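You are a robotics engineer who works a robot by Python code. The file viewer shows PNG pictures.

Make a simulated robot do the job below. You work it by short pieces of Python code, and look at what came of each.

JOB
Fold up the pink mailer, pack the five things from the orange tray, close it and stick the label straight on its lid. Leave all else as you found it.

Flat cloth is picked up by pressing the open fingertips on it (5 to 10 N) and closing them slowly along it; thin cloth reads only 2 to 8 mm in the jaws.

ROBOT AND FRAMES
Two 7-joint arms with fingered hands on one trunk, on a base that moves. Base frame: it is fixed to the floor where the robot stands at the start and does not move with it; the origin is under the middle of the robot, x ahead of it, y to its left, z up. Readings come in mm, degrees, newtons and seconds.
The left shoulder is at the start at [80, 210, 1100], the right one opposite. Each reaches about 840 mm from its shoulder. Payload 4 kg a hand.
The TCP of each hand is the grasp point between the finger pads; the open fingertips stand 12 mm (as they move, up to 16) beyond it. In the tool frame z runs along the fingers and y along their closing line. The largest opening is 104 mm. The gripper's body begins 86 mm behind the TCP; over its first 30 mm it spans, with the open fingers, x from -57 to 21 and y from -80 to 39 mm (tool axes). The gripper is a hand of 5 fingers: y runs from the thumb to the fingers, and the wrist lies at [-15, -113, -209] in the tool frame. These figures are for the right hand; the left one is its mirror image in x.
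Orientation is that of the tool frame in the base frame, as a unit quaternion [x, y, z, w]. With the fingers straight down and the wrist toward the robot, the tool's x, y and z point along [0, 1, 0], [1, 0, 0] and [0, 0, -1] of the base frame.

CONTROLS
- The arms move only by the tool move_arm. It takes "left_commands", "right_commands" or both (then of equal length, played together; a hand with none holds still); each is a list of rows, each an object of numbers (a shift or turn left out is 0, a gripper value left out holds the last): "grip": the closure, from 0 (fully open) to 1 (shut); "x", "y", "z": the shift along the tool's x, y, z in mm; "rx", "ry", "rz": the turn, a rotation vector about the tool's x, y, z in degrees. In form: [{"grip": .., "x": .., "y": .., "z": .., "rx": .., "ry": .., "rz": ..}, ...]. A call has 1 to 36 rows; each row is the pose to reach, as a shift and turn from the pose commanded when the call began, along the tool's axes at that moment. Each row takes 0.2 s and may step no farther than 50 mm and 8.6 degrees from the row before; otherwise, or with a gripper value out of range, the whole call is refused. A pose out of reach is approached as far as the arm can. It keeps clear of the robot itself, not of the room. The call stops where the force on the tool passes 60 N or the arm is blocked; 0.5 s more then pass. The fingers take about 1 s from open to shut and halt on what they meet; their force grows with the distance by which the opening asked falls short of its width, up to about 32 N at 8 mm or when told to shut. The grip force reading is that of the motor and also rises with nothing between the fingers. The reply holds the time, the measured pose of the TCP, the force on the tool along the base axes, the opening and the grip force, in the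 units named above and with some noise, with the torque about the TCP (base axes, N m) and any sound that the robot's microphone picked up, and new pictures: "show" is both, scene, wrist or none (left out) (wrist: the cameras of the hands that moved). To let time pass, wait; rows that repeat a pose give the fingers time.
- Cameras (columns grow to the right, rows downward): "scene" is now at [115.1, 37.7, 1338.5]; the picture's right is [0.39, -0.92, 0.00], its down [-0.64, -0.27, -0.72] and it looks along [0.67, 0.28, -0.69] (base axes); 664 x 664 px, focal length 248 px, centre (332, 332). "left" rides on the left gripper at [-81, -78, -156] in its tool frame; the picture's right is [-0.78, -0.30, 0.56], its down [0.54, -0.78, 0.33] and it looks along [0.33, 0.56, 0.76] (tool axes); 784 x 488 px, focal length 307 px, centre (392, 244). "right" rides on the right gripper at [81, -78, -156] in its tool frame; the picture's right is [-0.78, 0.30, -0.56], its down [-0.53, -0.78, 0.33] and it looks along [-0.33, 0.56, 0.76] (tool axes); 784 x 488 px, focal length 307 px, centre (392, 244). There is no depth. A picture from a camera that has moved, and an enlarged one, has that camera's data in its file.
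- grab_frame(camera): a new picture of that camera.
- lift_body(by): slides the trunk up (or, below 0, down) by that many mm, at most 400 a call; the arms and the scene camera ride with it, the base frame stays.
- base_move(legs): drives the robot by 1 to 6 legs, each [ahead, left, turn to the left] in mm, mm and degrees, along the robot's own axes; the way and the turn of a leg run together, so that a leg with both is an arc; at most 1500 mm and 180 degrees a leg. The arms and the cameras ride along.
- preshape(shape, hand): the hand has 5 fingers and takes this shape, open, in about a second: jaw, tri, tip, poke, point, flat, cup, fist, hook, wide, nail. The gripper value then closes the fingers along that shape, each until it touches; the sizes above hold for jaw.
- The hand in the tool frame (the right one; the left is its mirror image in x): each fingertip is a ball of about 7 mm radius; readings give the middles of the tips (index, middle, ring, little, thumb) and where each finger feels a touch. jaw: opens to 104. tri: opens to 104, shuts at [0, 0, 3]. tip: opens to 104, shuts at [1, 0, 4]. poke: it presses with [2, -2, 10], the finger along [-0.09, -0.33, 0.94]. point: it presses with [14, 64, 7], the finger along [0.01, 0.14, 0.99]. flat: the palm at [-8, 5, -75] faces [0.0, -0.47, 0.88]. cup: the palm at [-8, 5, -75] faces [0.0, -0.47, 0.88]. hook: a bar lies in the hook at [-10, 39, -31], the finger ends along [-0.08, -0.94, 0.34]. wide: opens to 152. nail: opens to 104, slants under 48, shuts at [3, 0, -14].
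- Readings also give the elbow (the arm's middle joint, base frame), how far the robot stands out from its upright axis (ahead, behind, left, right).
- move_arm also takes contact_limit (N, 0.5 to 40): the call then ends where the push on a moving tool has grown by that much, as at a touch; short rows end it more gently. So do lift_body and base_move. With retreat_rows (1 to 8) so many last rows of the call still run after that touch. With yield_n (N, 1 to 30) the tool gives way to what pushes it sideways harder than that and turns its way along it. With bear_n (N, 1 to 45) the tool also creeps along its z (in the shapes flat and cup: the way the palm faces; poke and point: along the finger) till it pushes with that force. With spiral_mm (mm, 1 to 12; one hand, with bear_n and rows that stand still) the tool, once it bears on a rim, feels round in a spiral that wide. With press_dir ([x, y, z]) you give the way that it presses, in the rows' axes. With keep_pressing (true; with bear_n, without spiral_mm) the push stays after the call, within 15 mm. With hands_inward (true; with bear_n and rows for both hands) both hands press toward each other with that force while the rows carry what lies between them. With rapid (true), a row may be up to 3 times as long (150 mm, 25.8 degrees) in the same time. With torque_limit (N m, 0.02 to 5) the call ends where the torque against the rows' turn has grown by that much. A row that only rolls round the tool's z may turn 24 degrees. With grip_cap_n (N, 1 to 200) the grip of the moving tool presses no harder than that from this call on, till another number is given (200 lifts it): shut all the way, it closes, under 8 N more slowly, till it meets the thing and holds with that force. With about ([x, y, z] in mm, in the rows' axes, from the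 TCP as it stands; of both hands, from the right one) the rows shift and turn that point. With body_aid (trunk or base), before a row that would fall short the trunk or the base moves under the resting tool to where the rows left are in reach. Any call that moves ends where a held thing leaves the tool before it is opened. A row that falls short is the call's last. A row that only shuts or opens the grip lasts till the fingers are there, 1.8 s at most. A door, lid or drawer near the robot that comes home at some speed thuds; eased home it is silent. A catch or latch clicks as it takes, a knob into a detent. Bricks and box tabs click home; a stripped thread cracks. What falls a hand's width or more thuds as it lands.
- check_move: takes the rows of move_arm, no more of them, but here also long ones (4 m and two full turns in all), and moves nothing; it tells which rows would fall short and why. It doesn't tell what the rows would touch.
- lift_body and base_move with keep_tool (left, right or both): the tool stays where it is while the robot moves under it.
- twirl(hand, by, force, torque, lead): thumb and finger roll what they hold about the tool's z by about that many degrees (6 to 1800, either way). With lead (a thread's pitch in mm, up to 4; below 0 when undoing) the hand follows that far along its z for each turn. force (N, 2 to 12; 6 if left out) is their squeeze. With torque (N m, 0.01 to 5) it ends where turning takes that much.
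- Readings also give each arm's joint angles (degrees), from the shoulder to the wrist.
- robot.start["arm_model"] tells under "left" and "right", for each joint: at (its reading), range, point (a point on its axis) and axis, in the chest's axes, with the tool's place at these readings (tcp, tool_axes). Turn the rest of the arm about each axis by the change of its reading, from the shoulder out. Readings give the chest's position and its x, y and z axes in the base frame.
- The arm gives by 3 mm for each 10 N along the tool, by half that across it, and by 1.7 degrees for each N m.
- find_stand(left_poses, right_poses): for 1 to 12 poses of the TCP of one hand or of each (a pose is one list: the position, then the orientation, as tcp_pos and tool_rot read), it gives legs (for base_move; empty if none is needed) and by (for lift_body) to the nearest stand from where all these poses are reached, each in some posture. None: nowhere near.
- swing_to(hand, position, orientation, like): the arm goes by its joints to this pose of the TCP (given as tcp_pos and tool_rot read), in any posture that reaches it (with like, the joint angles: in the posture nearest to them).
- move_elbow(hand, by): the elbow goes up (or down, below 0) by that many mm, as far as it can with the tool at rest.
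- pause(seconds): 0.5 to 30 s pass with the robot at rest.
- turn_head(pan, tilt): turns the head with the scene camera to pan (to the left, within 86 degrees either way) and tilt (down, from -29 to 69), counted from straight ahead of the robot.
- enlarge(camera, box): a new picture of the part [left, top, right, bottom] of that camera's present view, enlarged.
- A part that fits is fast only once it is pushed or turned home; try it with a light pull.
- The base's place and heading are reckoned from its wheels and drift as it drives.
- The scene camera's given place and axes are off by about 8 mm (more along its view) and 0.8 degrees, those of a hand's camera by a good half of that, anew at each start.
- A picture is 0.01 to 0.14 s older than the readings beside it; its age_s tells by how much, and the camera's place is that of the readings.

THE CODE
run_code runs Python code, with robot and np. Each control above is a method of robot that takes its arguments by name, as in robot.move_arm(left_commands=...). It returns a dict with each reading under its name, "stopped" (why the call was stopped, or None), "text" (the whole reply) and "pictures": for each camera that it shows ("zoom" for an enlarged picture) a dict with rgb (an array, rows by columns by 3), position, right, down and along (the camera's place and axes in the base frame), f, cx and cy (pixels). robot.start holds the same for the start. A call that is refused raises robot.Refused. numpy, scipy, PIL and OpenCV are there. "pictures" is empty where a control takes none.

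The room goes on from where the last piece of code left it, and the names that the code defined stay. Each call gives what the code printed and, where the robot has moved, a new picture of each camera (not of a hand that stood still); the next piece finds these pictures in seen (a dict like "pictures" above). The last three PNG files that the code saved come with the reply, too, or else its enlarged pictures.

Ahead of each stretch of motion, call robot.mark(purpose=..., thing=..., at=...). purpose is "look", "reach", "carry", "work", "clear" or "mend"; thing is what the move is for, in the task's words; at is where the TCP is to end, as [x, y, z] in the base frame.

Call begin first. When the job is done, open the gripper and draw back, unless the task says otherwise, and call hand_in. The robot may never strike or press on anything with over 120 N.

Request:
begin()

```text
The code runs in /workdir/runs/start0.
time: 0.0
left_tcp_pos: [340.0, 431.0, 978.5]
left_tool_rot: [0.707, 0.707, -0.001, 0.0]
left_force: [0.5, 0.3, -0.1]
left_ft_torque: [-0.03, 0.02, 0.01]
left_finger_gap: 103.8
left_grasp_force: 0.0
left_shape: jaw
left_fingertips: [[-5.9, 57.6, 3.6], [11.5, 58.9, 4.5], [27.9, 60.0, -0.3], [43.0, 57.2, -19.0], [-0.1, -59.2, 1.1]]
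left_joint angles: [84.7, 56.3, -30.3, 114.9, 67.8, -115.3, -2.8]
left_elbow: [93.0, 450.0, 917.0]
right_tcp_pos: [425.5, 44.0, 972.5]
right_tool_rot: [0.707, 0.707, -0.001, 0.0]
right_force: [-0.3, 0.1, -0.7]
right_ft_torque: [-0.01, 0.02, 0.02]
right_finger_gap: 103.8
right_grasp_force: 0.1
right_shape: jaw
right_fingertips: [[6.4, 57.7, 3.6], [-11.1, 59.4, 4.5], [-28.8, 59.0, 0.2], [-43.3, 57.0, -19.6], [0.1, -59.3, 2.1]]
right_joint angles: [-61.9, 54.6, 20.1, 103.4, -47.4, -115.3, 9.1]
right_elbow: [183.9, -1.5, 912.1]
trunk travel left (down, up): [-475.0, 365.0]
robot x, y, heading: [0.7, 1.4, 0.2]
stands out: [502.0, 270.0, 522.0, 298.0]
chest position: [2.4, 1.6, 1100.3]
chest axes: [[1.0, 0.0, -0.0017], [0.0, 1.0, -0.0019], [0.0017, 0.0019, 1.0]]
head pan, tilt: [23.1, 43.6]
at 0 s; pictures: scene, right, left
```

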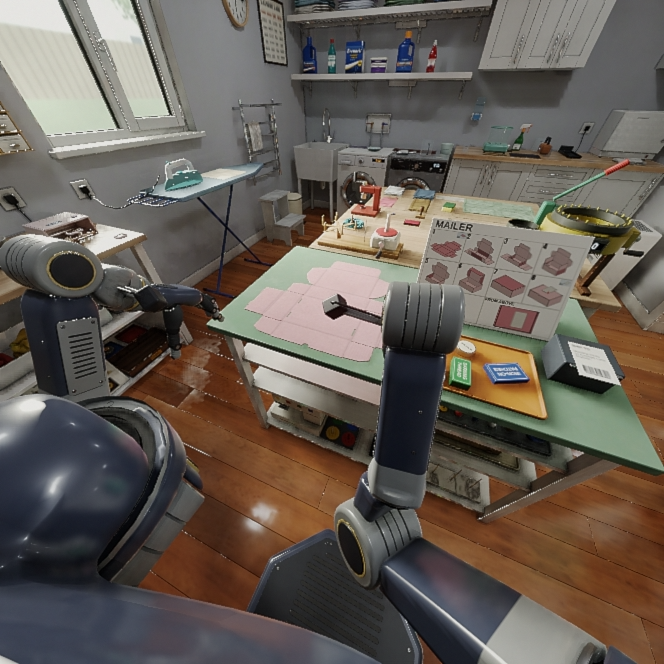

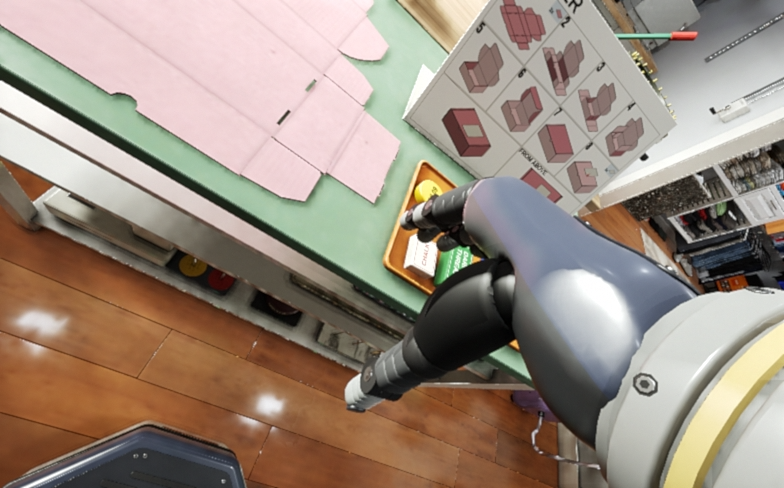

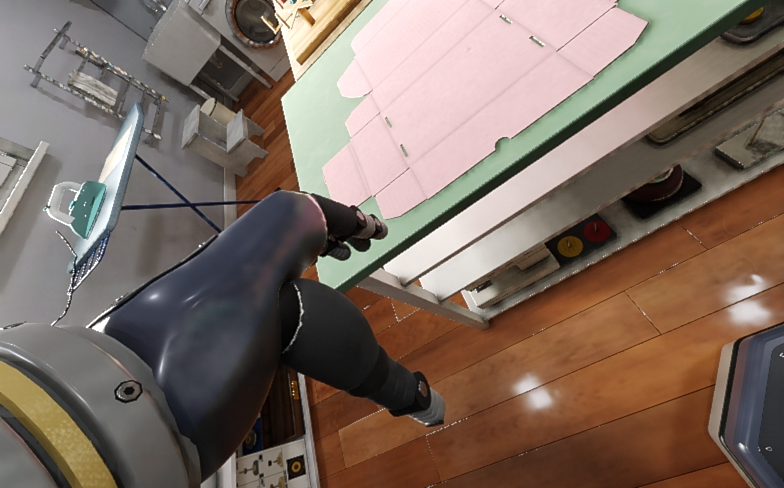

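```python
import numpy as np, json
from PIL import Image
print(robot.start.keys())
for k,v in robot.start['pictures'].items():
    print(k,{a:(b if a!='rgb' else b.shape) for a,b in v.items()})
print(json.dumps(robot.start['arm_model'],default=str)[:3000])
r=robot.enlarge(camera='scene',box=[410,205,600,350])
Image.fromarray(r['pictures']['zoom']['rgb']).save('a.png')
print({a:(b if a!='rgb' else b.shape) for a,b in r['pictures']['zoom'].items()})
r=robot.enlarge(camera='scene',box=[230,240,410,380])
Image.fromarray(r['pictures']['zoom']['rgb']).save('b.png')
r=robot.enlarge(camera='scene',box=[430,310,640,450])
Image.fromarray(r['pictures']['zoom']['rgb']).save('c.png')
```

```text
dict_keys(['stopped', 'text', 'time', 'left_tcp_pos', 'left_tool_rot', 'left_force', 'left_ft_torque', 'left_finger_gap', 'left_grasp_force', 'left_shape', 'left_fingertips', 'left_joint angles', 'left_elbow', 'right_tcp_pos', 'right_tool_rot', 'right_force', 'right_ft_torque', 'right_finger_gap', 'right_grasp_force', 'right_shape', 'right_fingertips', 'right_joint angles', 'right_elbow', 'trunk travel left (down, up)', 'robot x, y, heading', 'stands out', 'chest position', 'chest axes', 'head pan, tilt', 'pictures', 'arm_model'])
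scene {'position': array([ 115.1,   37.7, 1338.5]), 'right': array([ 0.3916, -0.9201,  0.001 ]), 'down': array([-0.6355, -0.2712, -0.7229]), 'along': array([ 0.6655,  0.2824, -0.6909]), 'f': 248.1, 'cx': 332.0, 'cy': 332.0, 'age_s': 0.031, 'rgb': (664, 664, 3)}
right {'position': array([ 348.8,  124.6, 1127.7]), 'right': array([ 0.2964, -0.7751,  0.558 ]), 'down': array([-0.7777, -0.535 , -0.3301]), 'along': array([ 0.5544, -0.3361, -0.7613]), 'f': 307.0, 'cx': 392.0, 'cy': 244.0, 'age_s': 0.021, 'rgb': (488, 784, 3)}
left {'position': array([ 264.5,  349.7, 1133.7]), 'right': array([-0.2969, -0.7773, -0.5547]), 'down': array([-0.7778,  0.5339, -0.3317]), 'along': array([ 0.554 ,  0.333 , -0.7631]), 'f': 307.0, 'cx': 392.0, 'cy': 244.0, 'age_s': 0.041, 'rgb': (488, 784, 3)}
{"left": {"at": [84.72, 56.25, -30.3, 114.88, 67.77, -115.29, -2.77], "range": [[-107.0, 107.0], [-66.0, 124.0], [-147.0, 147.0], [2.0, 147.0], [-164.0, 164.0], [-115.0, 115.0], [-172.0, 172.0]], "point": [[78.0, 207.8, 70.6], [78.1, 208.0, 0.6], [85.1, 282.6, -49.2], [90.4, 448.1, -179.9], [128.8, 433.4, -90.9], [223.1, 441.8, 89.8], [265.3, 441.9, 34.0]], "axis": [[-0.0017, -0.0019, 1.0], [0.9958, -0.092, 0.0015], [-0.0774, -0.829, 0.5539], [0.8347, -0.3577, -0.4187], [-0.4621, -0.0413, -0.8859], [0.0385, -0.9989, 0.0264], [-0.6037, -0.0022, 0.7972]], "slides": [false, false, false, false, false, false, false], "tcp": [337.0, 427.4, -119.2], "tool_axes": [[0.0, 1.0, 0.0027], [1.0, 0.0, 0.0024], [0.0024, 0.0027, -1.0]]}, "right": {"at": [-61.94, 54.61, 20.14, 103.41, -47.45, -115.29, 9.1], "range": [[-107.0, 107.0], [-66.0, 124.0], [-147.0, 147.0], [2.0, 147.0], [-164.0, 164.0], [-115.0, 115.0], [-172.0, 172.0]], "point": [[78.0, -212.2, 69.8], [78.1, -212.0, -0.2], [112.7, -147.2, -52.1], [182.3, -2.2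, -188.6], [215.8, -4.2, -96.5], [308.4, 24.5, 83.0], [350.7, 24.7, 27.2]], "axis": [[0.0017, 0.0019, -1.0], [0.8824, -0.4705, 0.0006], [0.3845, 0.7204, -0.5772], [0.7352, -0.6171, -0.2805], [0.4539, 0.1407, 0.8799], [0.1263, -0.9876, 0.0928], [0.6036, 0.0022, -0.7973]], "slides": [false, false, false, false, false, false, false], "tcp": [422.4, 40.1, -125.9], "tool_axes": [[-0.0001, 1.0, 0.0027], [1.0, 0.0001, 0.0023], [0.0023, 0.0027, -1.0]]}}
{'position': array([ 115.1,   37.7, 1338.5]), 'right': array([ 0.3916, -0.9201,  0.001 ]), 'down': array([-0.6355, -0.2712, -0.7229]), 'along': array([ 0.6655,  0.2824, -0.6909]), 'f': 867.0, 'cx': -272.6, 'cy': 522.5, 'age_s': 0.031, 'rgb': (664, 664, 3)}
at 0 s; pictures: a.png, b.png, c.png
```

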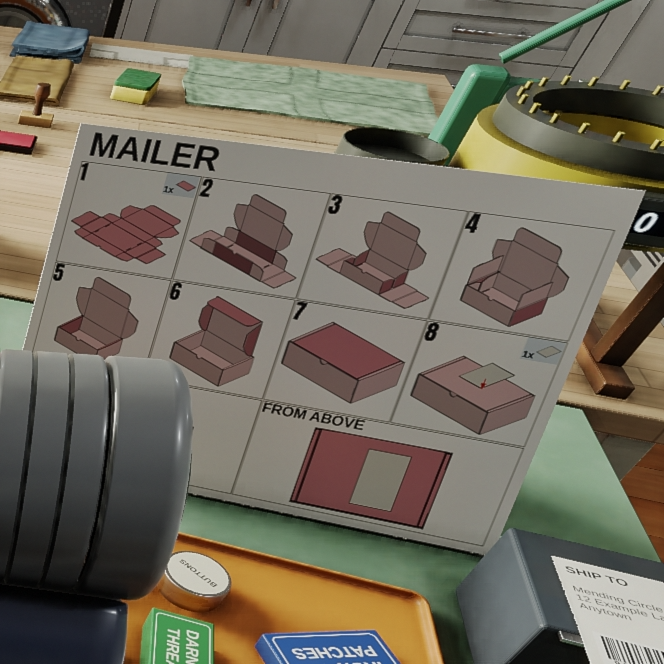

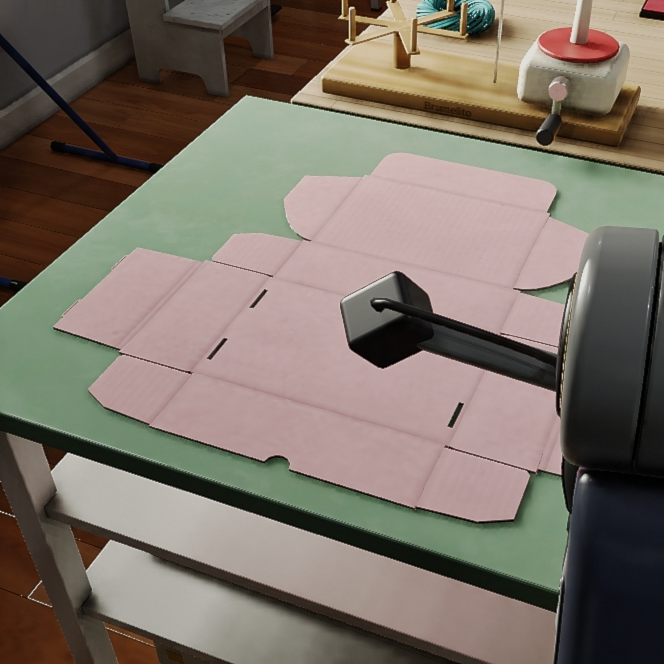

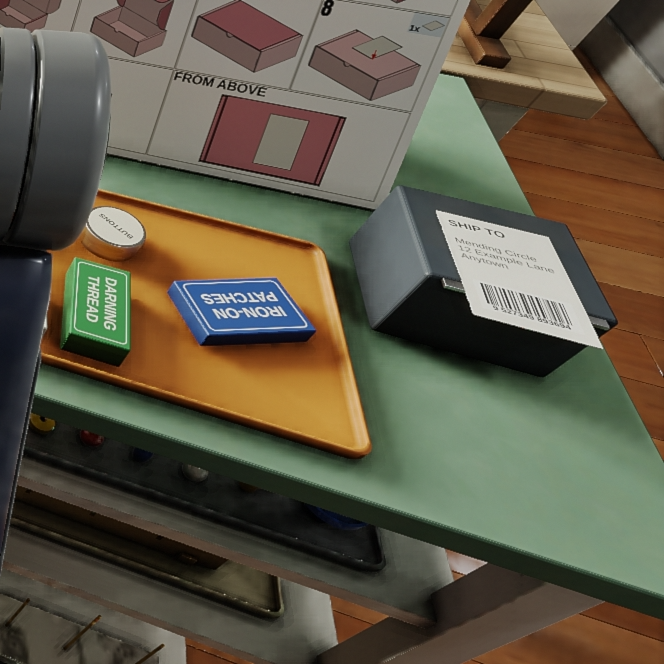

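```python
def zoom(cam,box,name):
    r=robot.enlarge(camera=cam,box=box)
    p=r['pictures']['zoom']
    Image.fromarray(p['rgb']).save(name)
    return p
zoom('scene',[420,225,510,315],'a.png')
zoom('scene',[490,235,590,335],'b.png')
zoom('right',[420,0,680,215],'c.png')
```

```text
at 0 s; pictures: a.png, b.png, c.png
```

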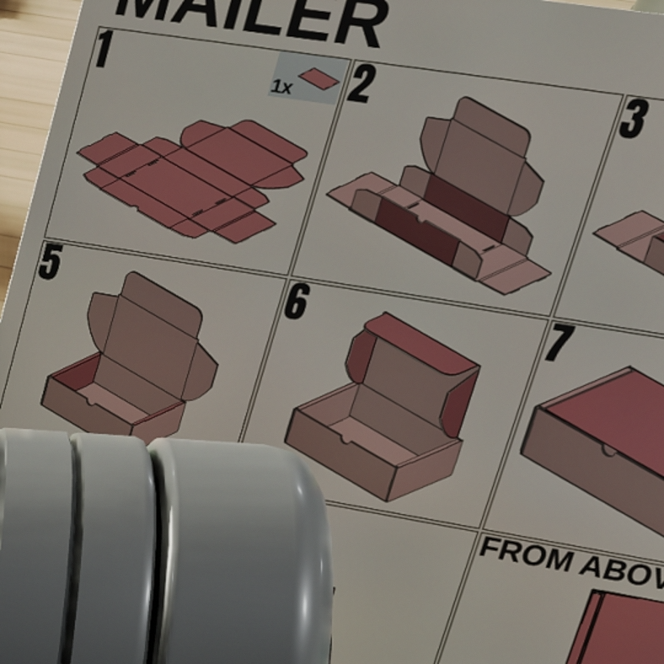

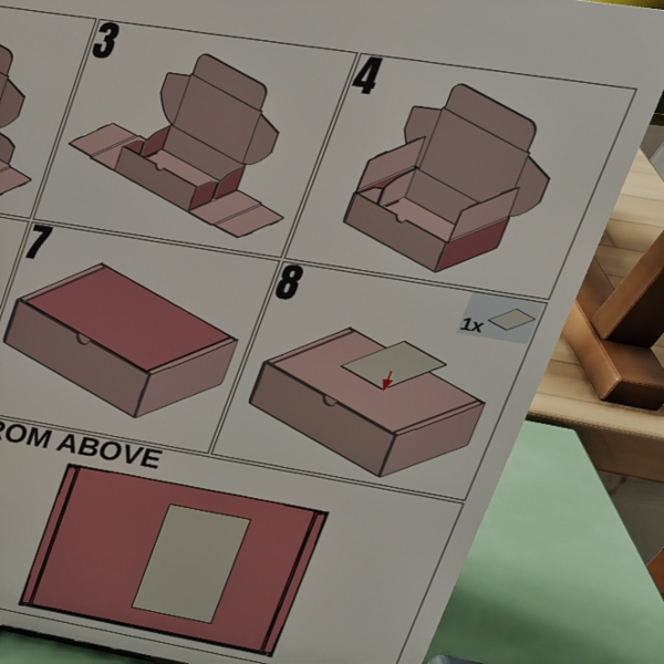

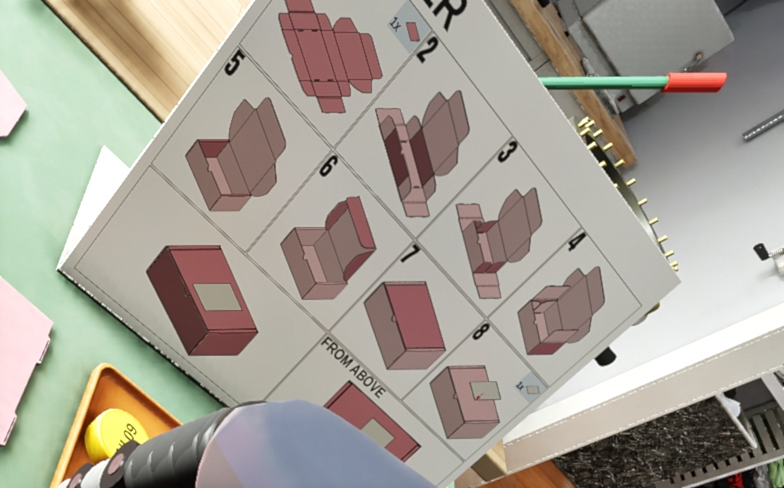

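```python
Z={}
Z['r1']=zoom('right',[180,0,420,220],'a.png')
Z['l1']=zoom('left',[300,40,540,230],'b.png')
Z['l2']=zoom('left',[440,0,680,170],'c.png')
for k,v in Z.items(): print(k,v['rgb'].shape,v['f'],v['cx'],v['cy'])
```

```text
r1 (488, 784, 3) 681.0 596.1 541.2
l1 (488, 784, 3) 788.5 320.1 524.0
l2 (488, 784, 3) 881.3 -90.3 700.4
at 0 s; pictures: a.png, b.png, c.png
```

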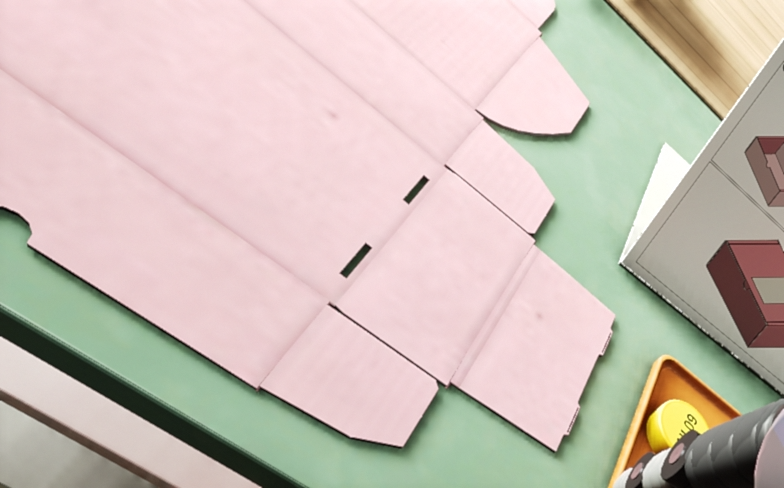

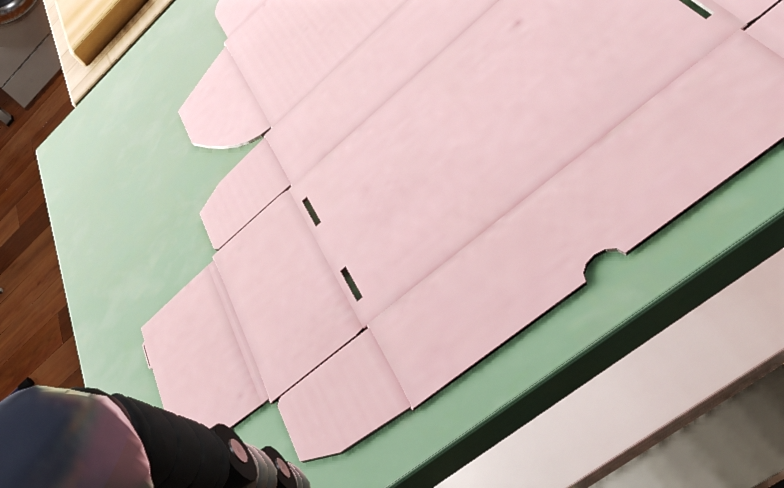

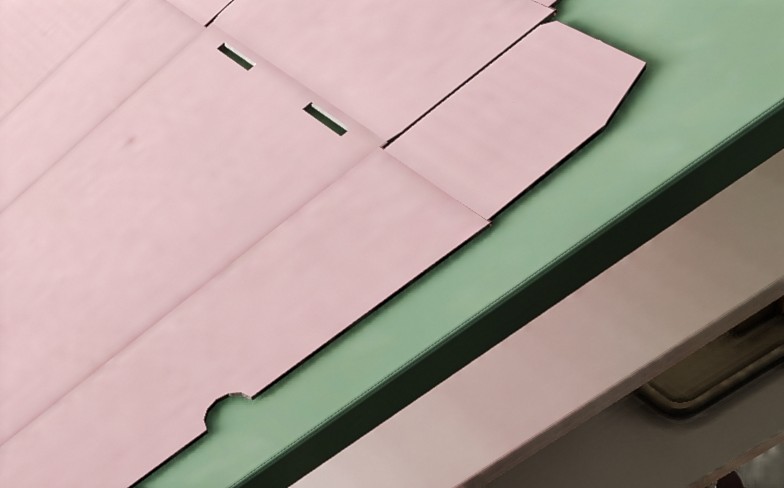

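```python
Z['s1']=zoom('scene',[230,240,410,380],'a.png')
def ray(p,u,v):
    d=np.array(p['along'])+np.array(p['right'])*(u-p['cx'])/p['f']+np.array(p['down'])*(v-p['cy'])/p['f']
    return np.array(p['position'],float),d/np.linalg.norm(d)
def tri(*obs):
    A=np.zeros((3,3));b=np.zeros(3);rs=[]
    for p,u,v in obs:
        o,d=ray(p,u,v);M=np.eye(3)-np.outer(d,d);A+=M;b+=M@o;rs.append((o,d))
    x=np.linalg.solve(A,b)
    return x.round(1),[round(float(np.linalg.norm(np.cross(x-o,d))),1) for o,d in rs]
def onz(p,u,v,z):
    o,d=ray(p,u,v);return (o+d*(z-o[2])/d[2]).round(1)
def proj(p,X):
    q=np.array(X,float)-p['position'];z=q@p['along']
    return np.array([p['cx']+p['f']*(q@p['right'])/z,p['cy']+p['f']*(q@p['down'])/z])
print(tri((Z['r1'],330,303),(Z['l2'],383,147)))
print(tri((Z['r1'],330,303),(Z['l2'],383,147),(Z['s1'],445,447)))
print(tri((Z['r1'],258,388),(Z['l2'],489,222)))
print(tri((Z['r1'],258,388),(Z['l2'],489,222),(Z['s1'],416,507)))
print(tri((Z['r1'],445,166),(Z['l2'],206,25)))
print(tri((Z['r1'],403,446),(Z['l2'],646,63)))
print(tri((Z['r1'],28,244),(Z['l2'],252,398)))
print(tri((Z['l1'],366,327),(Z['s1'],191,372)))
print(tri((Z['l1'],412,408),(Z['s1'],150,426)))
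```

```text
(array([618.8, 182.9, 795.2]), [2.8, 2.8])
(array([613.4, 185.5, 802.7]), [3.8, 4.3, 4.2])
(array([547.3, 182.2, 794.3]), [2.5, 2.5])
(array([543.9, 184.6, 802. ]), [3.3, 4.6, 4.5])
(array([777.8, 185.5, 796.3]), [2.0, 2.0])
(array([566.3, 108.1, 794.8]), [2.8, 2.8])
(array([544.6, 290.5, 794.6]), [2.8, 2.8])
(array([603. , 421.1, 809.7]), [4.3, 4.3])
(array([533.9, 418.7, 808.2]), [3.5, 3.5])
at 0 s; pictures: a.png
```

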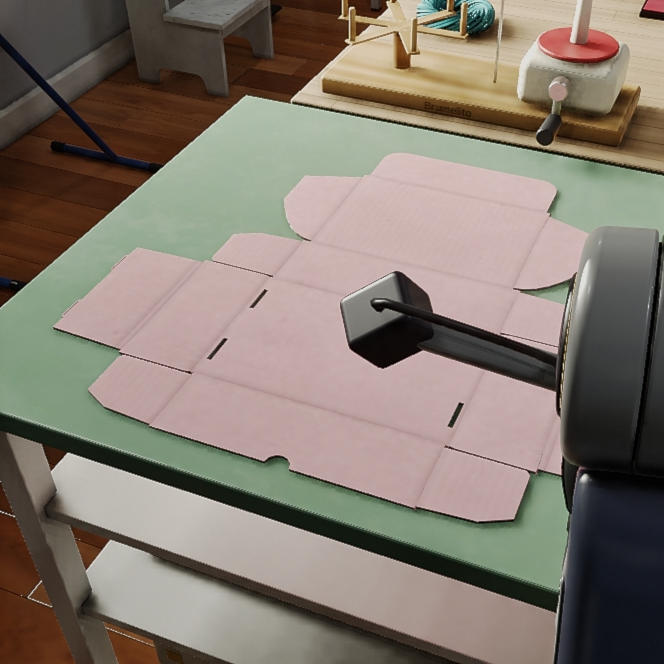

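```python
import cv2
def ortho(p,z,xr,yr,s=1.0,grid=50):
    xs=np.arange(xr[1],xr[0],-1/s);ys=np.arange(yr[1],yr[0],-1/s)
    X,Y=np.meshgrid(xs,ys,indexing='ij')
    Q=np.stack([X,Y,np.full_like(X,z)],-1)-p['position']
    zz=Q@p['along'];u=p['cx']+p['f']*(Q@p['right'])/zz;v=p['cy']+p['f']*(Q@p['down'])/zz
    im=cv2.remap(np.ascontiguousarray(p['rgb']),(u-.5).astype(np.float32),(v-.5).astype(np.float32),cv2.INTER_CUBIC)
    if grid:
        for x in range(int(np.ceil(xr[0]/grid))*grid,int(xr[1]),grid):
            r=int((xr[1]-x)*s);im[r:r+1,::4]=(0,0,255);cv2.putText(im,str(x),(0,r-2),0,0.4,(255,255,0),1)
        for y in range(int(np.ceil(yr[0]/grid))*grid,int(yr[1]),grid):
            c=int((yr[1]-y)*s);im[::4,c:c+1]=(0,0,255);cv2.putText(im,str(y),(c+1,10),0,0.4,(255,255,0),1)
    return im
def save(im,n): Image.fromarray(im).save(n)
P0=robot.start['pictures']
Z['s2']=zoom('scene',[200,230,420,390],'a.png')
save(ortho(Z['s2'],798,(450,1150),(-50,700),1.3),'a.png')
save(ortho(P0['right'],798,(450,1150),(-250,500),1.3),'b.png')
save(ortho(P0['left'],798,(450,1150),(-50,700),1.3),'c.png')
```

```text
at 0 s; pictures: a.png, b.png, c.png
```

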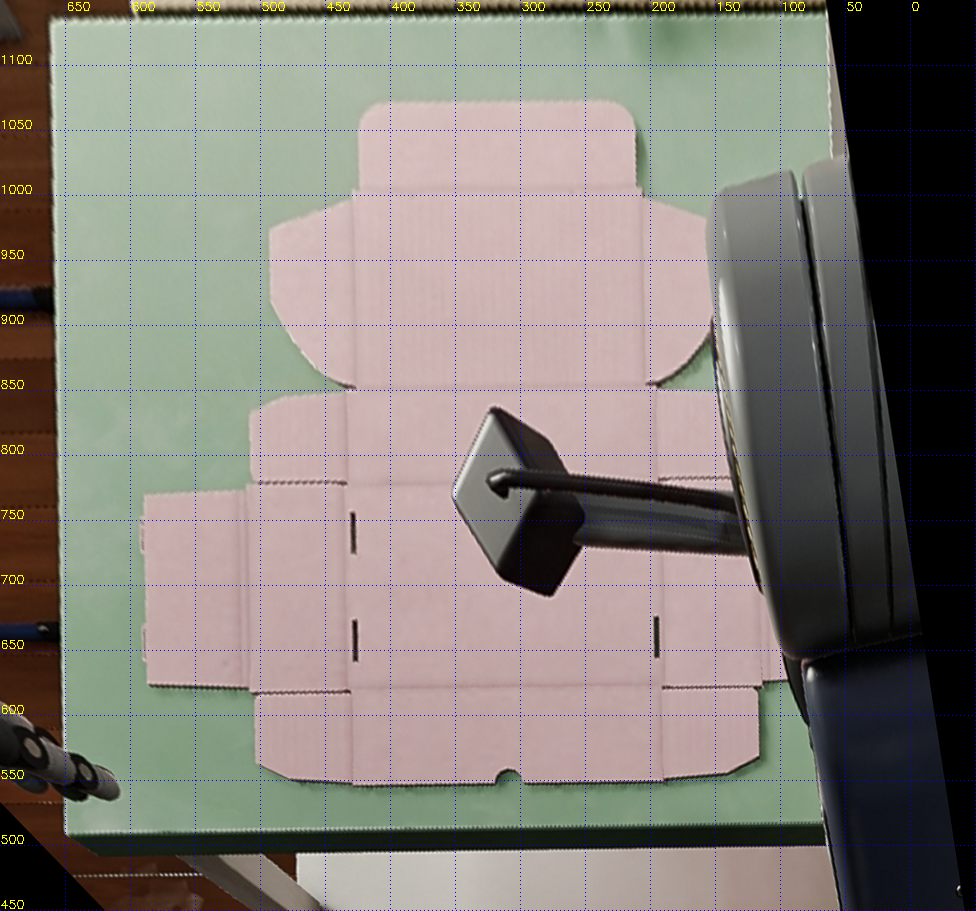

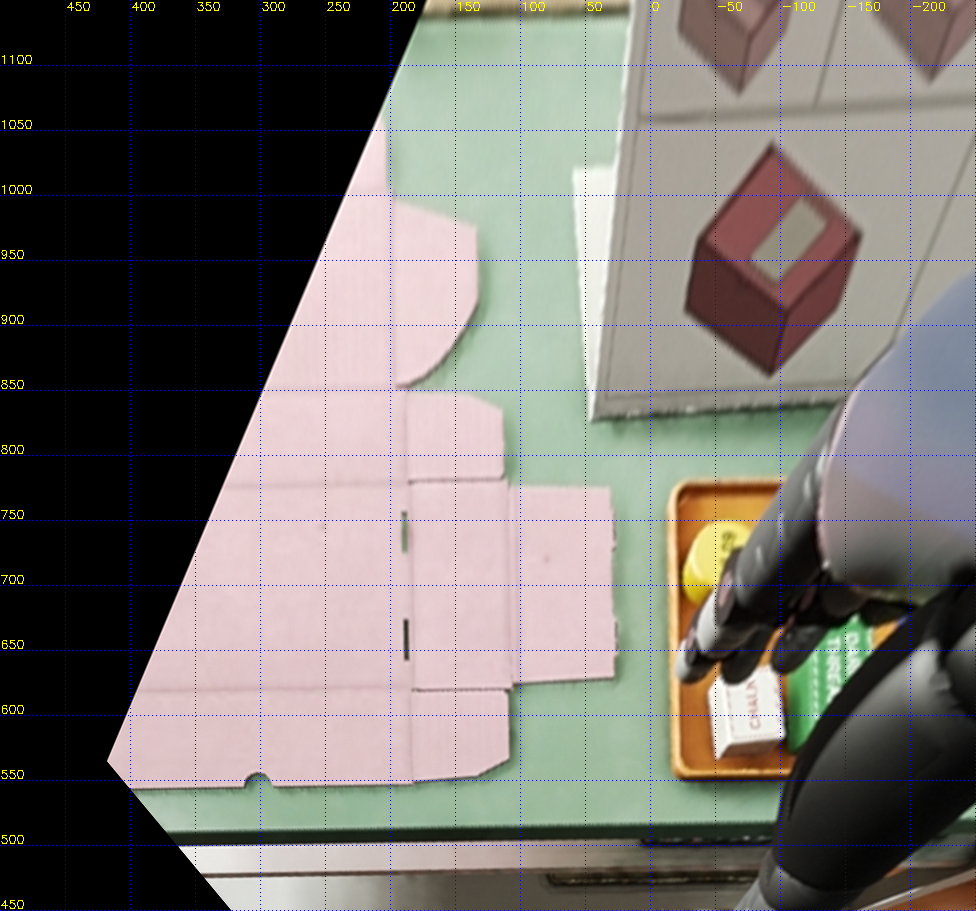

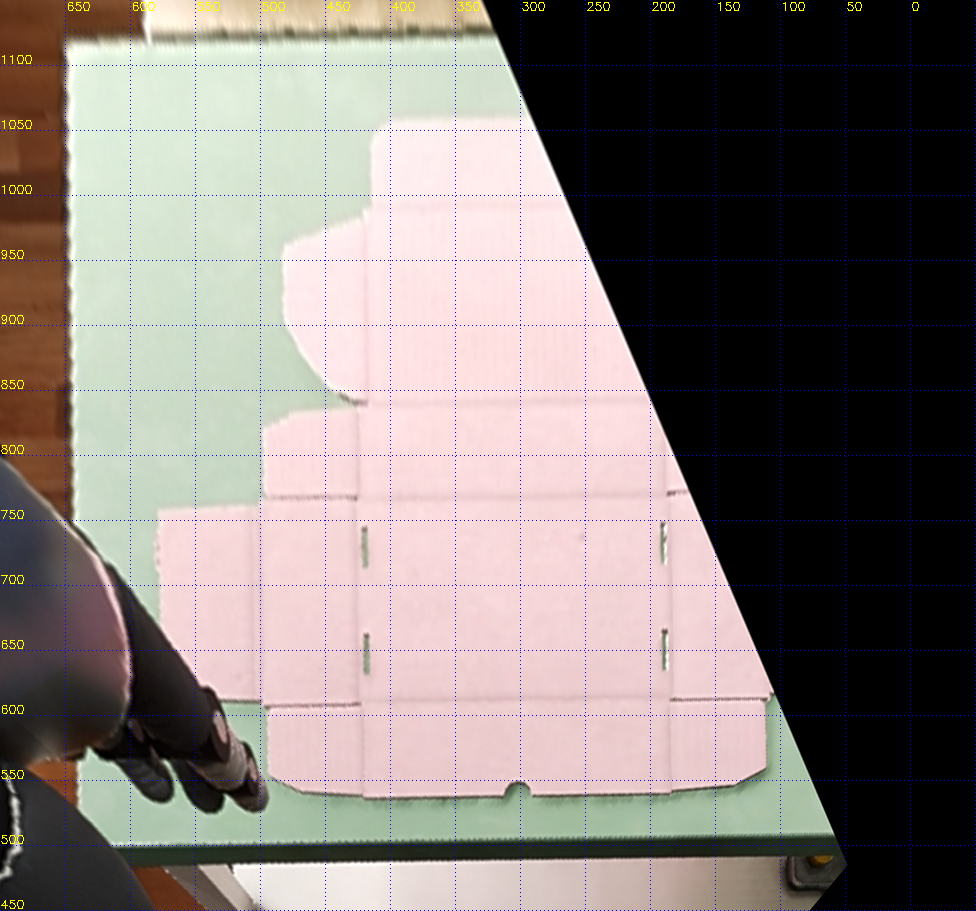

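```python
zoom('right',[270,130,400,211],'a.png')
zoom('left',[540,0,670,81],'b.png')
zoom('left',[320,140,450,221],'c.png')
```

```text
at 0 s; pictures: a.png, b.png, c.png
```

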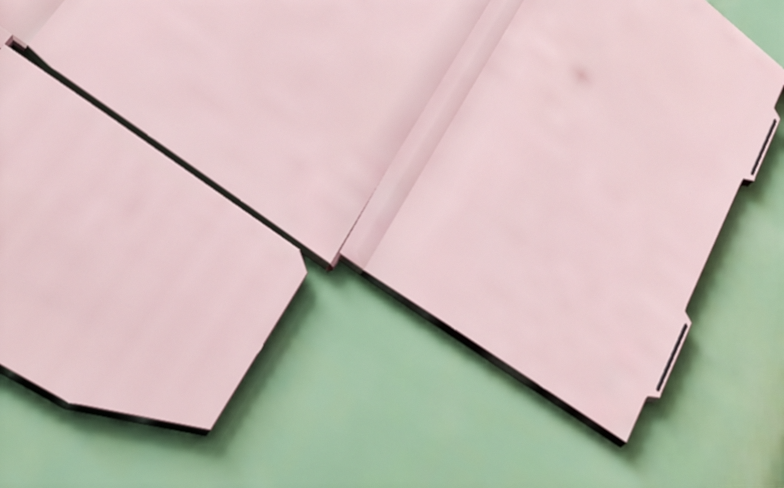

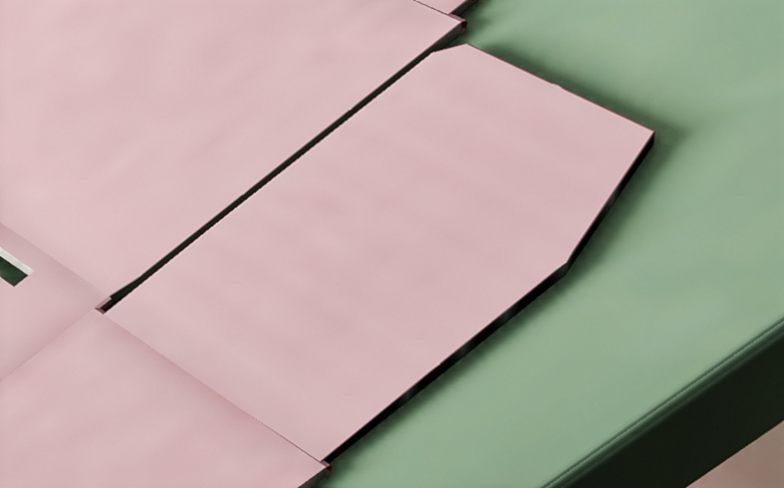

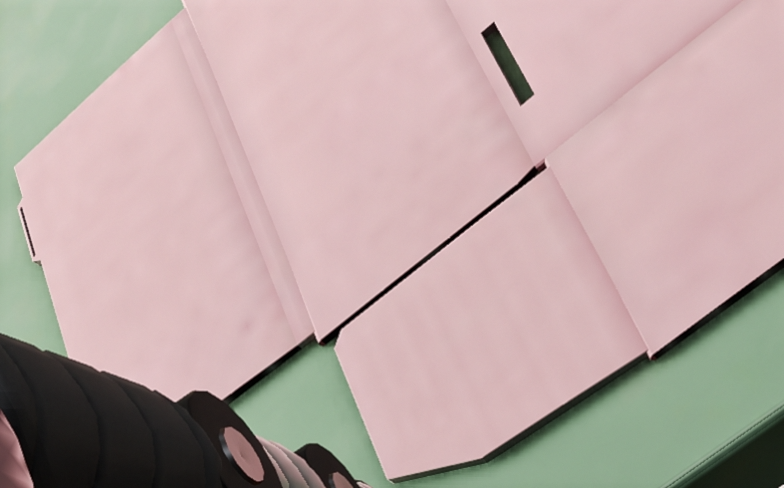

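```python
zoom('right',[310,90,440,171],'a.png')
zoom('scene',[235,265,345,375],'b.png')
zoom('right',[290,0,420,81],'c.png')
```

```text
at 0 s; pictures: a.png, b.png, c.png
```

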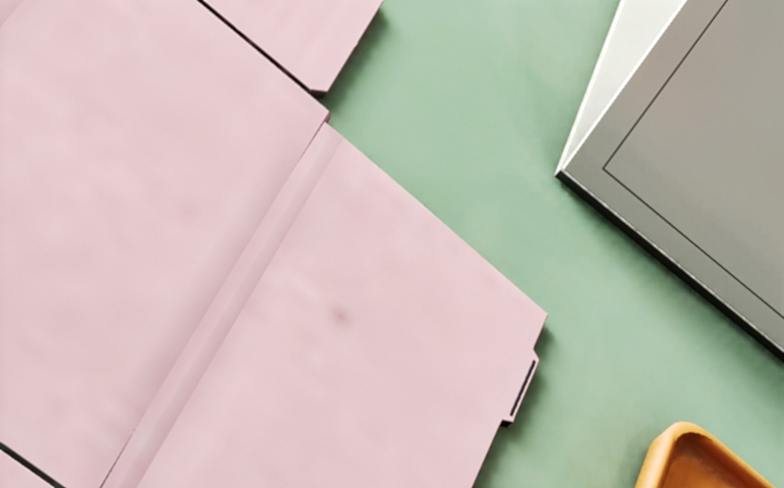

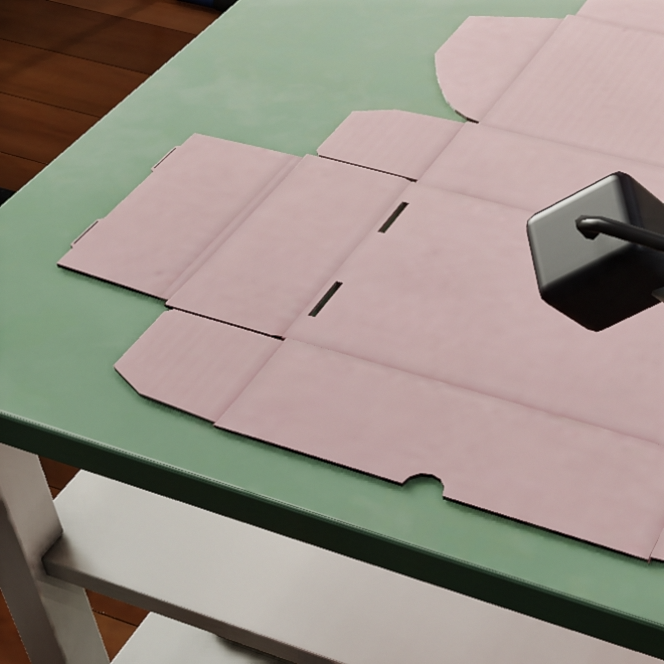

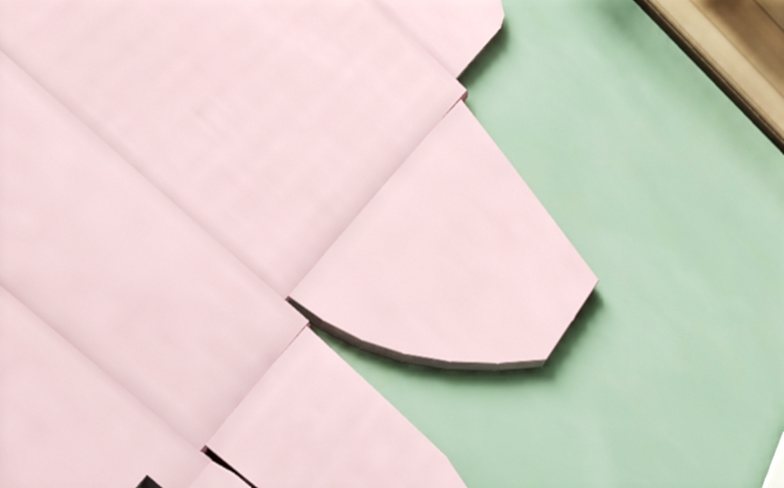

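```python
S=P0['scene']
for z in (150,200,250,300): print(z,onz(S,328,531,z),onz(S,272,560,z),onz(P0['right'],150,423,z),onz(P0['right'],235,455,z),onz(P0['left'],735,342,z))
print('leg feet',onz(S,266,427,0),onz(S,482,521,0),onz(P0['left'],487,325,0))
print('table corners',onz(S,208,325,795),onz(S,663,470,795))
zoom('scene',[110,260,230,380],'a.png')
zoom('right',[320,330,460,420],'b.png')
zoom('right',[380,180,500,260],'c.png')
```

```text
150 [254.9 112.2 150. ] [103.5 261.9 150. ] [255.7  98.6 150. ] [ 247.7 -111.4  150. ] [247.3 108.5 150. ]
200 [249.  109.1 200. ] [104.  252.5 200. ] [260.5  99.9 200. ] [252.9 -99.3 200. ] [248.2 120.8 200. ]
250 [243.1 106.  250. ] [104.5 243.  250. ] [265.2 101.3 250. ] [258.  -87.3 250. ] [249.1 133.  250. ]
300 [237.2 102.8 300. ] [105.  233.6 300. ] [270.  102.6 300. ] [263.2 -75.2 300. ] [249.9 145.3 300. ]
leg feet [554.8 623.1  -0. ] [ 566.1 -480.5    0. ] [549.4 608.5   0. ]
table corners [510.1 645.1 795. ] [ 530.6 -508.   795. ]
at 0 s; pictures: a.png, b.png, c.png
```

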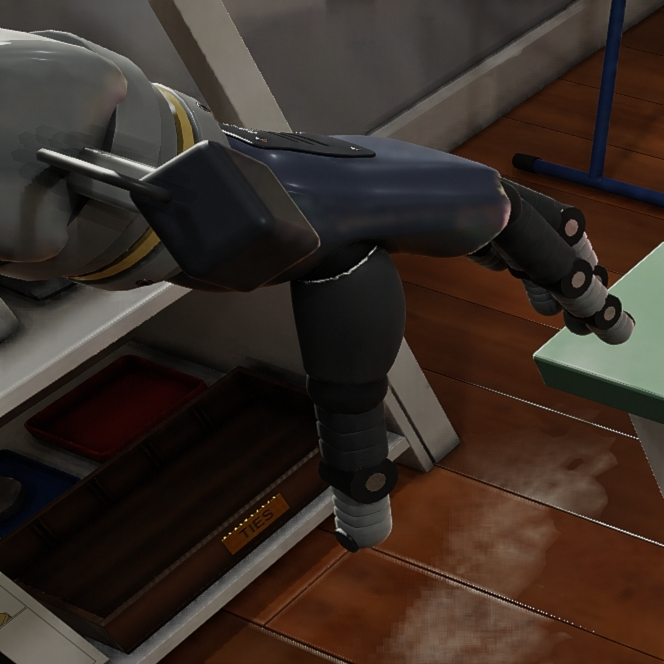

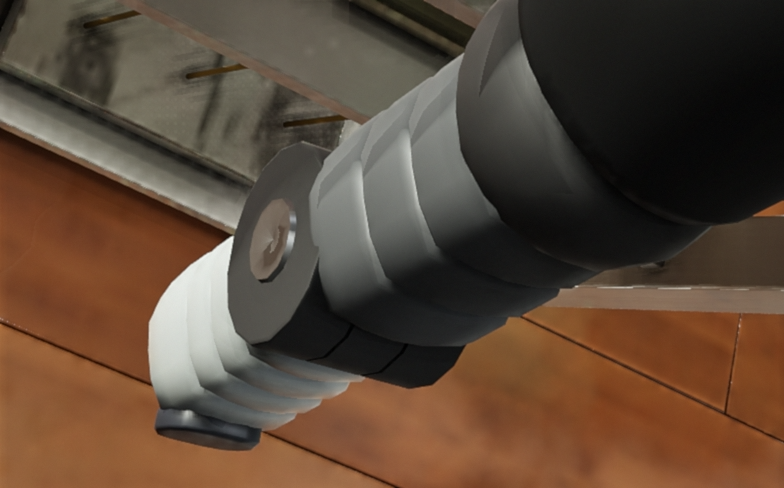

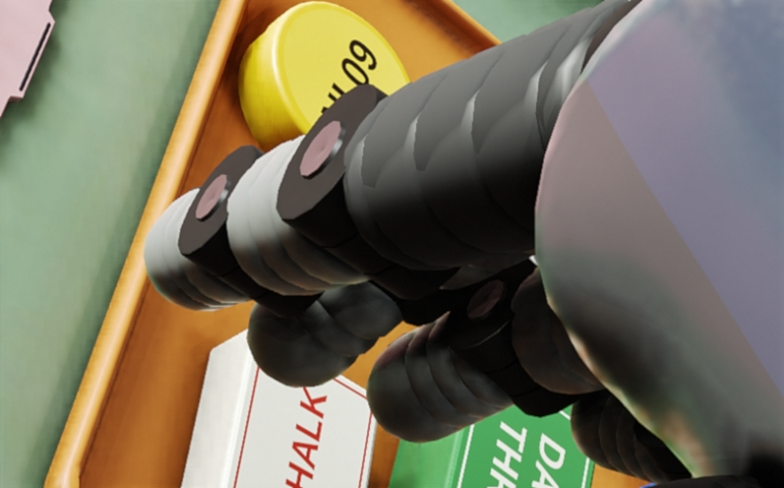

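```python
from scipy.spatial.transform import Rotation as Rot, Slerp
from scipy.interpolate import PchipInterpolator
from scipy.optimize import least_squares
ST=dict(robot.start)
R0=np.array([[0,1,0],[1,0,0],[0,0,-1.]]).T
def ori(yaw=0,pitch=0,roll=0):
    # pitch>0: fingers tilt forward (towards tool +y side); roll about the heading axis
    return (Rot.from_euler('z',yaw,degrees=True)*Rot.from_euler('x',roll,degrees=True)*Rot.from_euler('y',-pitch,degrees=True)).as_matrix()@R0
def pose(h): return np.array(ST[h+'_tcp_pos'],float),Rot.from_quat(ST[h+'_tool_rot']).as_matrix()
def totool(h,X):
    p,R=pose(h);return ((np.array(X)-p)@R).round(1)
def onplane(p,u,v,P,n):
    o,d=ray(p,u,v);n=np.array(n,float);return o+d*((np.array(P)-o)@n)/(d@n)
pz=zoom('scene',[110,260,230,380],'a.png')
pl,Rl=pose('left')
for nm,(u,v),xt in [('th tip',(365,528),0),('th IP',(360,478),0),('th MCP',(345,390),0),('th base',(345,270),0),('i tip',(618,328),-6),('i DIP',(603,313),-8),('i PIP',(575,278),-10),('i MCP',(490,210),-12),('back1',(230,128),10),('back2',(500,172),10),('cam',(228,215),-81),('ring',(215,110),15)]:
    print(nm,totool('left',onplane(pz,u,v,pl+Rl[:,0]*xt,Rl[:,0])))
AM=robot.start['arm_model']
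def fk(h,q):
    m=AM[h];R=np.eye(3);t=np.zeros(3);pts=[]
    for i in range(7):
        a=np.array(m['axis'][i]);p=np.array(m['point'][i])
        pts.append(R@p+t)
        Ri=Rot.from_rotvec(a/np.linalg.norm(a)*np.radians(q[i]-m['at'][i])).as_matrix()
        t=R@(p-Ri@p)+t;R=R@Ri
    return R@np.array(m['tcp'])+t,R@np.array(m['tool_axes']).T,np.array(pts)
def ik(h,p,R,chest,q0=None,elb=None):
    m=AM[h];lo,hi=np.array(m['range']).T
    q0=np.clip(np.array(q0 if q0 is not None else m['at'],float),lo+1,hi-1)
    pt=np.array(p)-chest
    def f(q):
        P,Rr,pts=fk(h,q)
        return np.r_[P-pt,Rot.from_matrix(Rr@R.T).as_rotvec()*300,(q-q0)*0.01]
    s=least_squares(f,q0,bounds=(lo,hi))
    return s.x.round(0),round(float(np.linalg.norm(s.fun[:6])),1)
for chest in ([190,304,1300],[190,304,1350],[190,304,1250]):
    chest=np.array(chest,float);print(chest)
    for nm,h,p,R in [('front','right',[450,250,800],ori(0,45)),('front2','right',[560,250,860],ori(0,10)),('tuck','right',[965,290,815],ori(0,-15)),('tuck0','right',[965,290,815],ori(0,0)),('side','right',[604,50,815],ori(90,20)),('side2','right',[604,185,820],ori(90,0)),('hold','left',[604,380,810],ori(-90,0)),('hold2','left',[604,380,810],ori(-60,0))]:
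        q0=[-30,50,20,80,0,-50,0] if h=='right' else [30,50,-20,80,0,-50,0]
        print(nm,ik(h,p,R,chest,q0))
```

```text
th tip [ -0.  -55.8  -2.3]
th IP [ -0.  -48.4 -20. ]
th MCP [  0.  -37.6 -51.4]
th base [  0.  -18.2 -87.2]
i tip [-6.  62.8 -0.9]
i DIP [ -8.   57.5 -13.4]
i PIP [-10.   50.6 -36.5]
i MCP [-12.   28.8 -82.7]
back1 [  10.   -22.  -139.5]
back2 [ 10.   53.3 -77. ]
cam [ -81.   -78.2 -171.8]
ring [  15.   -20.6 -143.5]
[ 190.  304. 1300.]
front (array([-77., -19., -16.,  73., -86., -91., 125.]), 0.0)
front2 (array([-39., -15.,  -5., 107., -37., -60.,  53.]), 0.0)
tuck (array([-16.,  66.,   5.,   2., -15., -38.,  22.]), 97.8)
tuck0 (array([-17.,  63.,   0.,   2., -22., -27.,  34.]), 65.2)
side (array([  18.,   28.,   28.,   50.,   31., -112., -126.]), 0.0)
side2 (array([-14.,  14.,  22.,  77.,  31., -95., -96.]), 0.0)
hold (array([ 24.,  16., -35.,  75.,  46., -83., -83.]), 0.0)
hold2 (array([ 23.,   3., -30.,  87.,  33., -69., -59.]), 0.0)
[ 190.  304. 1350.]
front (array([-78., -13., -18.,  58., -83., -91., 135.]), 0.0)
front2 (array([-38., -15.,  -5.,  98., -41., -52.,  59.]), 0.0)
tuck (array([-16.,  62.,   5.,   2., -16., -33.,  24.]), 116.4)
tuck0 (array([-17.,  59.,  -2.,   2., -24., -22.,  38.]), 86.9)
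side (array([  21.,   32.,   28.,   35.,   26., -104., -133.]), 0.0)
side2 (array([ -13.,   14.,   23.,   68.,   31.,  -88., -101.]), 0.0)
hold (array([ 21.,  16., -34.,  66.,  47., -75., -89.]), 0.0)
hold2 (array([ 23.,   3., -30.,  78.,  35., -61., -65.]), 0.0)
[ 190.  304. 1250.]
front (array([-76., -24., -16.,  86., -88., -91., 117.]), 0.0)
front2 (array([-41., -13.,  -3., 115., -34., -69.,  47.]), 0.0)
tuck (array([-16.,  70.,   6.,   2., -14., -43.,  21.]), 82.5)
tuck0 (array([-17.,  68.,   1.,   2., -20., -31.,  30.]), 47.0)
side (array([  30.,   26.,    3.,   60.,   49., -115., -113.]), 0.0)
side2 (array([ -13.,   16.,   21.,   85.,   32., -103.,  -90.]), 0.0)
hold (array([ 25.,  17., -37.,  84.,  47., -89., -76.]), 0.0)
hold2 (array([ 24.,   4., -31.,  96.,  32., -77., -54.]), 0.0)
at 0 s; pictures: a.png
```

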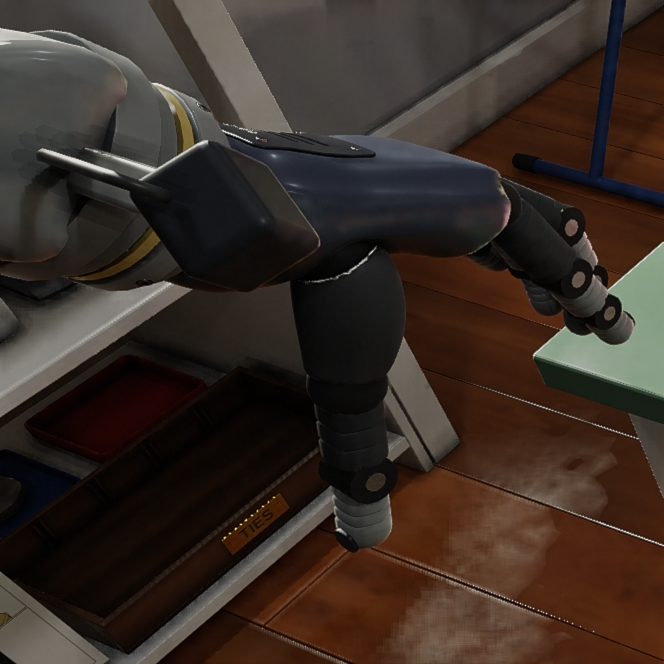

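```python
def upd(r):
    for k,v in r.items():
        if k not in('pictures',): ST[k]=v
    return r
def brief(r,hs=('left','right')):
    print('t',r.get('time'),'stopped:',r.get('stopped'))
    for h in hs:
        if h+'_tcp_pos' in r:
            print(h,r[h+'_tcp_pos'],r[h+'_tool_rot'],'F',r[h+'_force'],'gap',r[h+'_finger_gap'],'gf',r[h+'_grasp_force'],'q',r[h+'_joint angles'])
    for l in r['text'].split('\n'):
        if any(w in l.lower() for w in('sound','touch','short','click','thud','heard','stop','blocked','reach')): print('  >>',l)
robot.mark(purpose='reach',thing='pink mailer',at=[625,379,972])
r=upd(robot.lift_body(by=170,keep_tool='both'));brief(r)
r=upd(robot.base_move(legs=[[195,335,0]]));print(r['text'])
r=upd(robot.turn_head(pan=0,tilt=56))
print({a:b for a,b in r['pictures']['scene'].items() if a!='rgb'})
```

```text
t 2.9 stopped: None
left [341.1, 430.1, 976.5] [0.707, 0.707, -0.001, 0.0] F [0.6, 0.2, -1.2] gap 103.8 gf 0.2 q [97.7, 22.1, -46.4, 115.2, 43.6, -98.4, -30.4]
right [425.8, 43.1, 971.2] [0.707, 0.707, -0.001, -0.001] F [0.4, -1.0, -0.1] gap 103.8 gf 0.0 q [-68.2, 26.5, 28.3, 102.9, -34.6, -93.5, 26.7]
time: 6.0
left_tcp_pos: [533.2, 764.7, 978.0]
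left_tool_rot: [0.706, 0.708, -0.001, 0.0]
left_force: [0.3, 0.0, 0.2]
left_ft_torque: [0.0, 0.0, -0.01]
left_finger_gap: 103.8
left_grasp_force: 0.1
left_shape: jaw
left_fingertips: [[-5.9, 57.6, 3.6], [11.5, 58.9, 4.5], [27.9, 60.0, -0.3], [43.0, 57.2, -19.0], [-0.1, -59.2, 1.1]]
left_joint angles: [97.7, 22.3, -46.3, 115.3, 43.8, -98.6, -30.3]
left_elbow: [248.0, 640.2, 980.7]
right_tcp_pos: [619.8, 377.3, 972.6]
right_tool_rot: [0.706, 0.708, -0.001, 0.0]
right_force: [-0.6, -0.7, -0.6]
right_ft_torque: [0.02, 0.0, -0.03]
right_finger_gap: 103.8
right_grasp_force: 0.0
right_shape: jaw
right_fingertips: [[6.4, 57.7, 3.6], [-11.1, 59.4, 4.5], [-28.8, 59.0, 0.2], [-43.3, 57.0, -19.6], [0.1, -59.3, 2.1]]
right_joint angles: [-68.3, 26.5, 28.2, 103.1, -34.6, -93.6, 26.8]
right_elbow: [309.5, 236.3, 992.4]
trunk travel left (down, up): [-642.0, 198.0]
robot x, y, heading: [192.5, 331.7, 0.2]
stands out: [501.0, 270.0, 495.0, 294.0]
chest position: [198.4, 333.8, 1267.2]
chest axes: [[1.0, 0.0022, -0.0013], [-0.0022, 1.0, -0.0014], [0.0013, 0.0014, 1.0]]
head pan, tilt: [23.1, 43.6]
{'position': array([ 304.4,  334.8, 1487.7]), 'right': array([ 0.0031, -1.    ,  0.0013]), 'down': array([-0.8293, -0.0033, -0.5588]), 'along': array([ 5.588e-01,  6.000e-04, -8.293e-01]), 'f': 248.1, 'cx': 332.0, 'cy': 332.0, 'age_s': 0.016}
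at 7 s; pictures: scene, right, left
```

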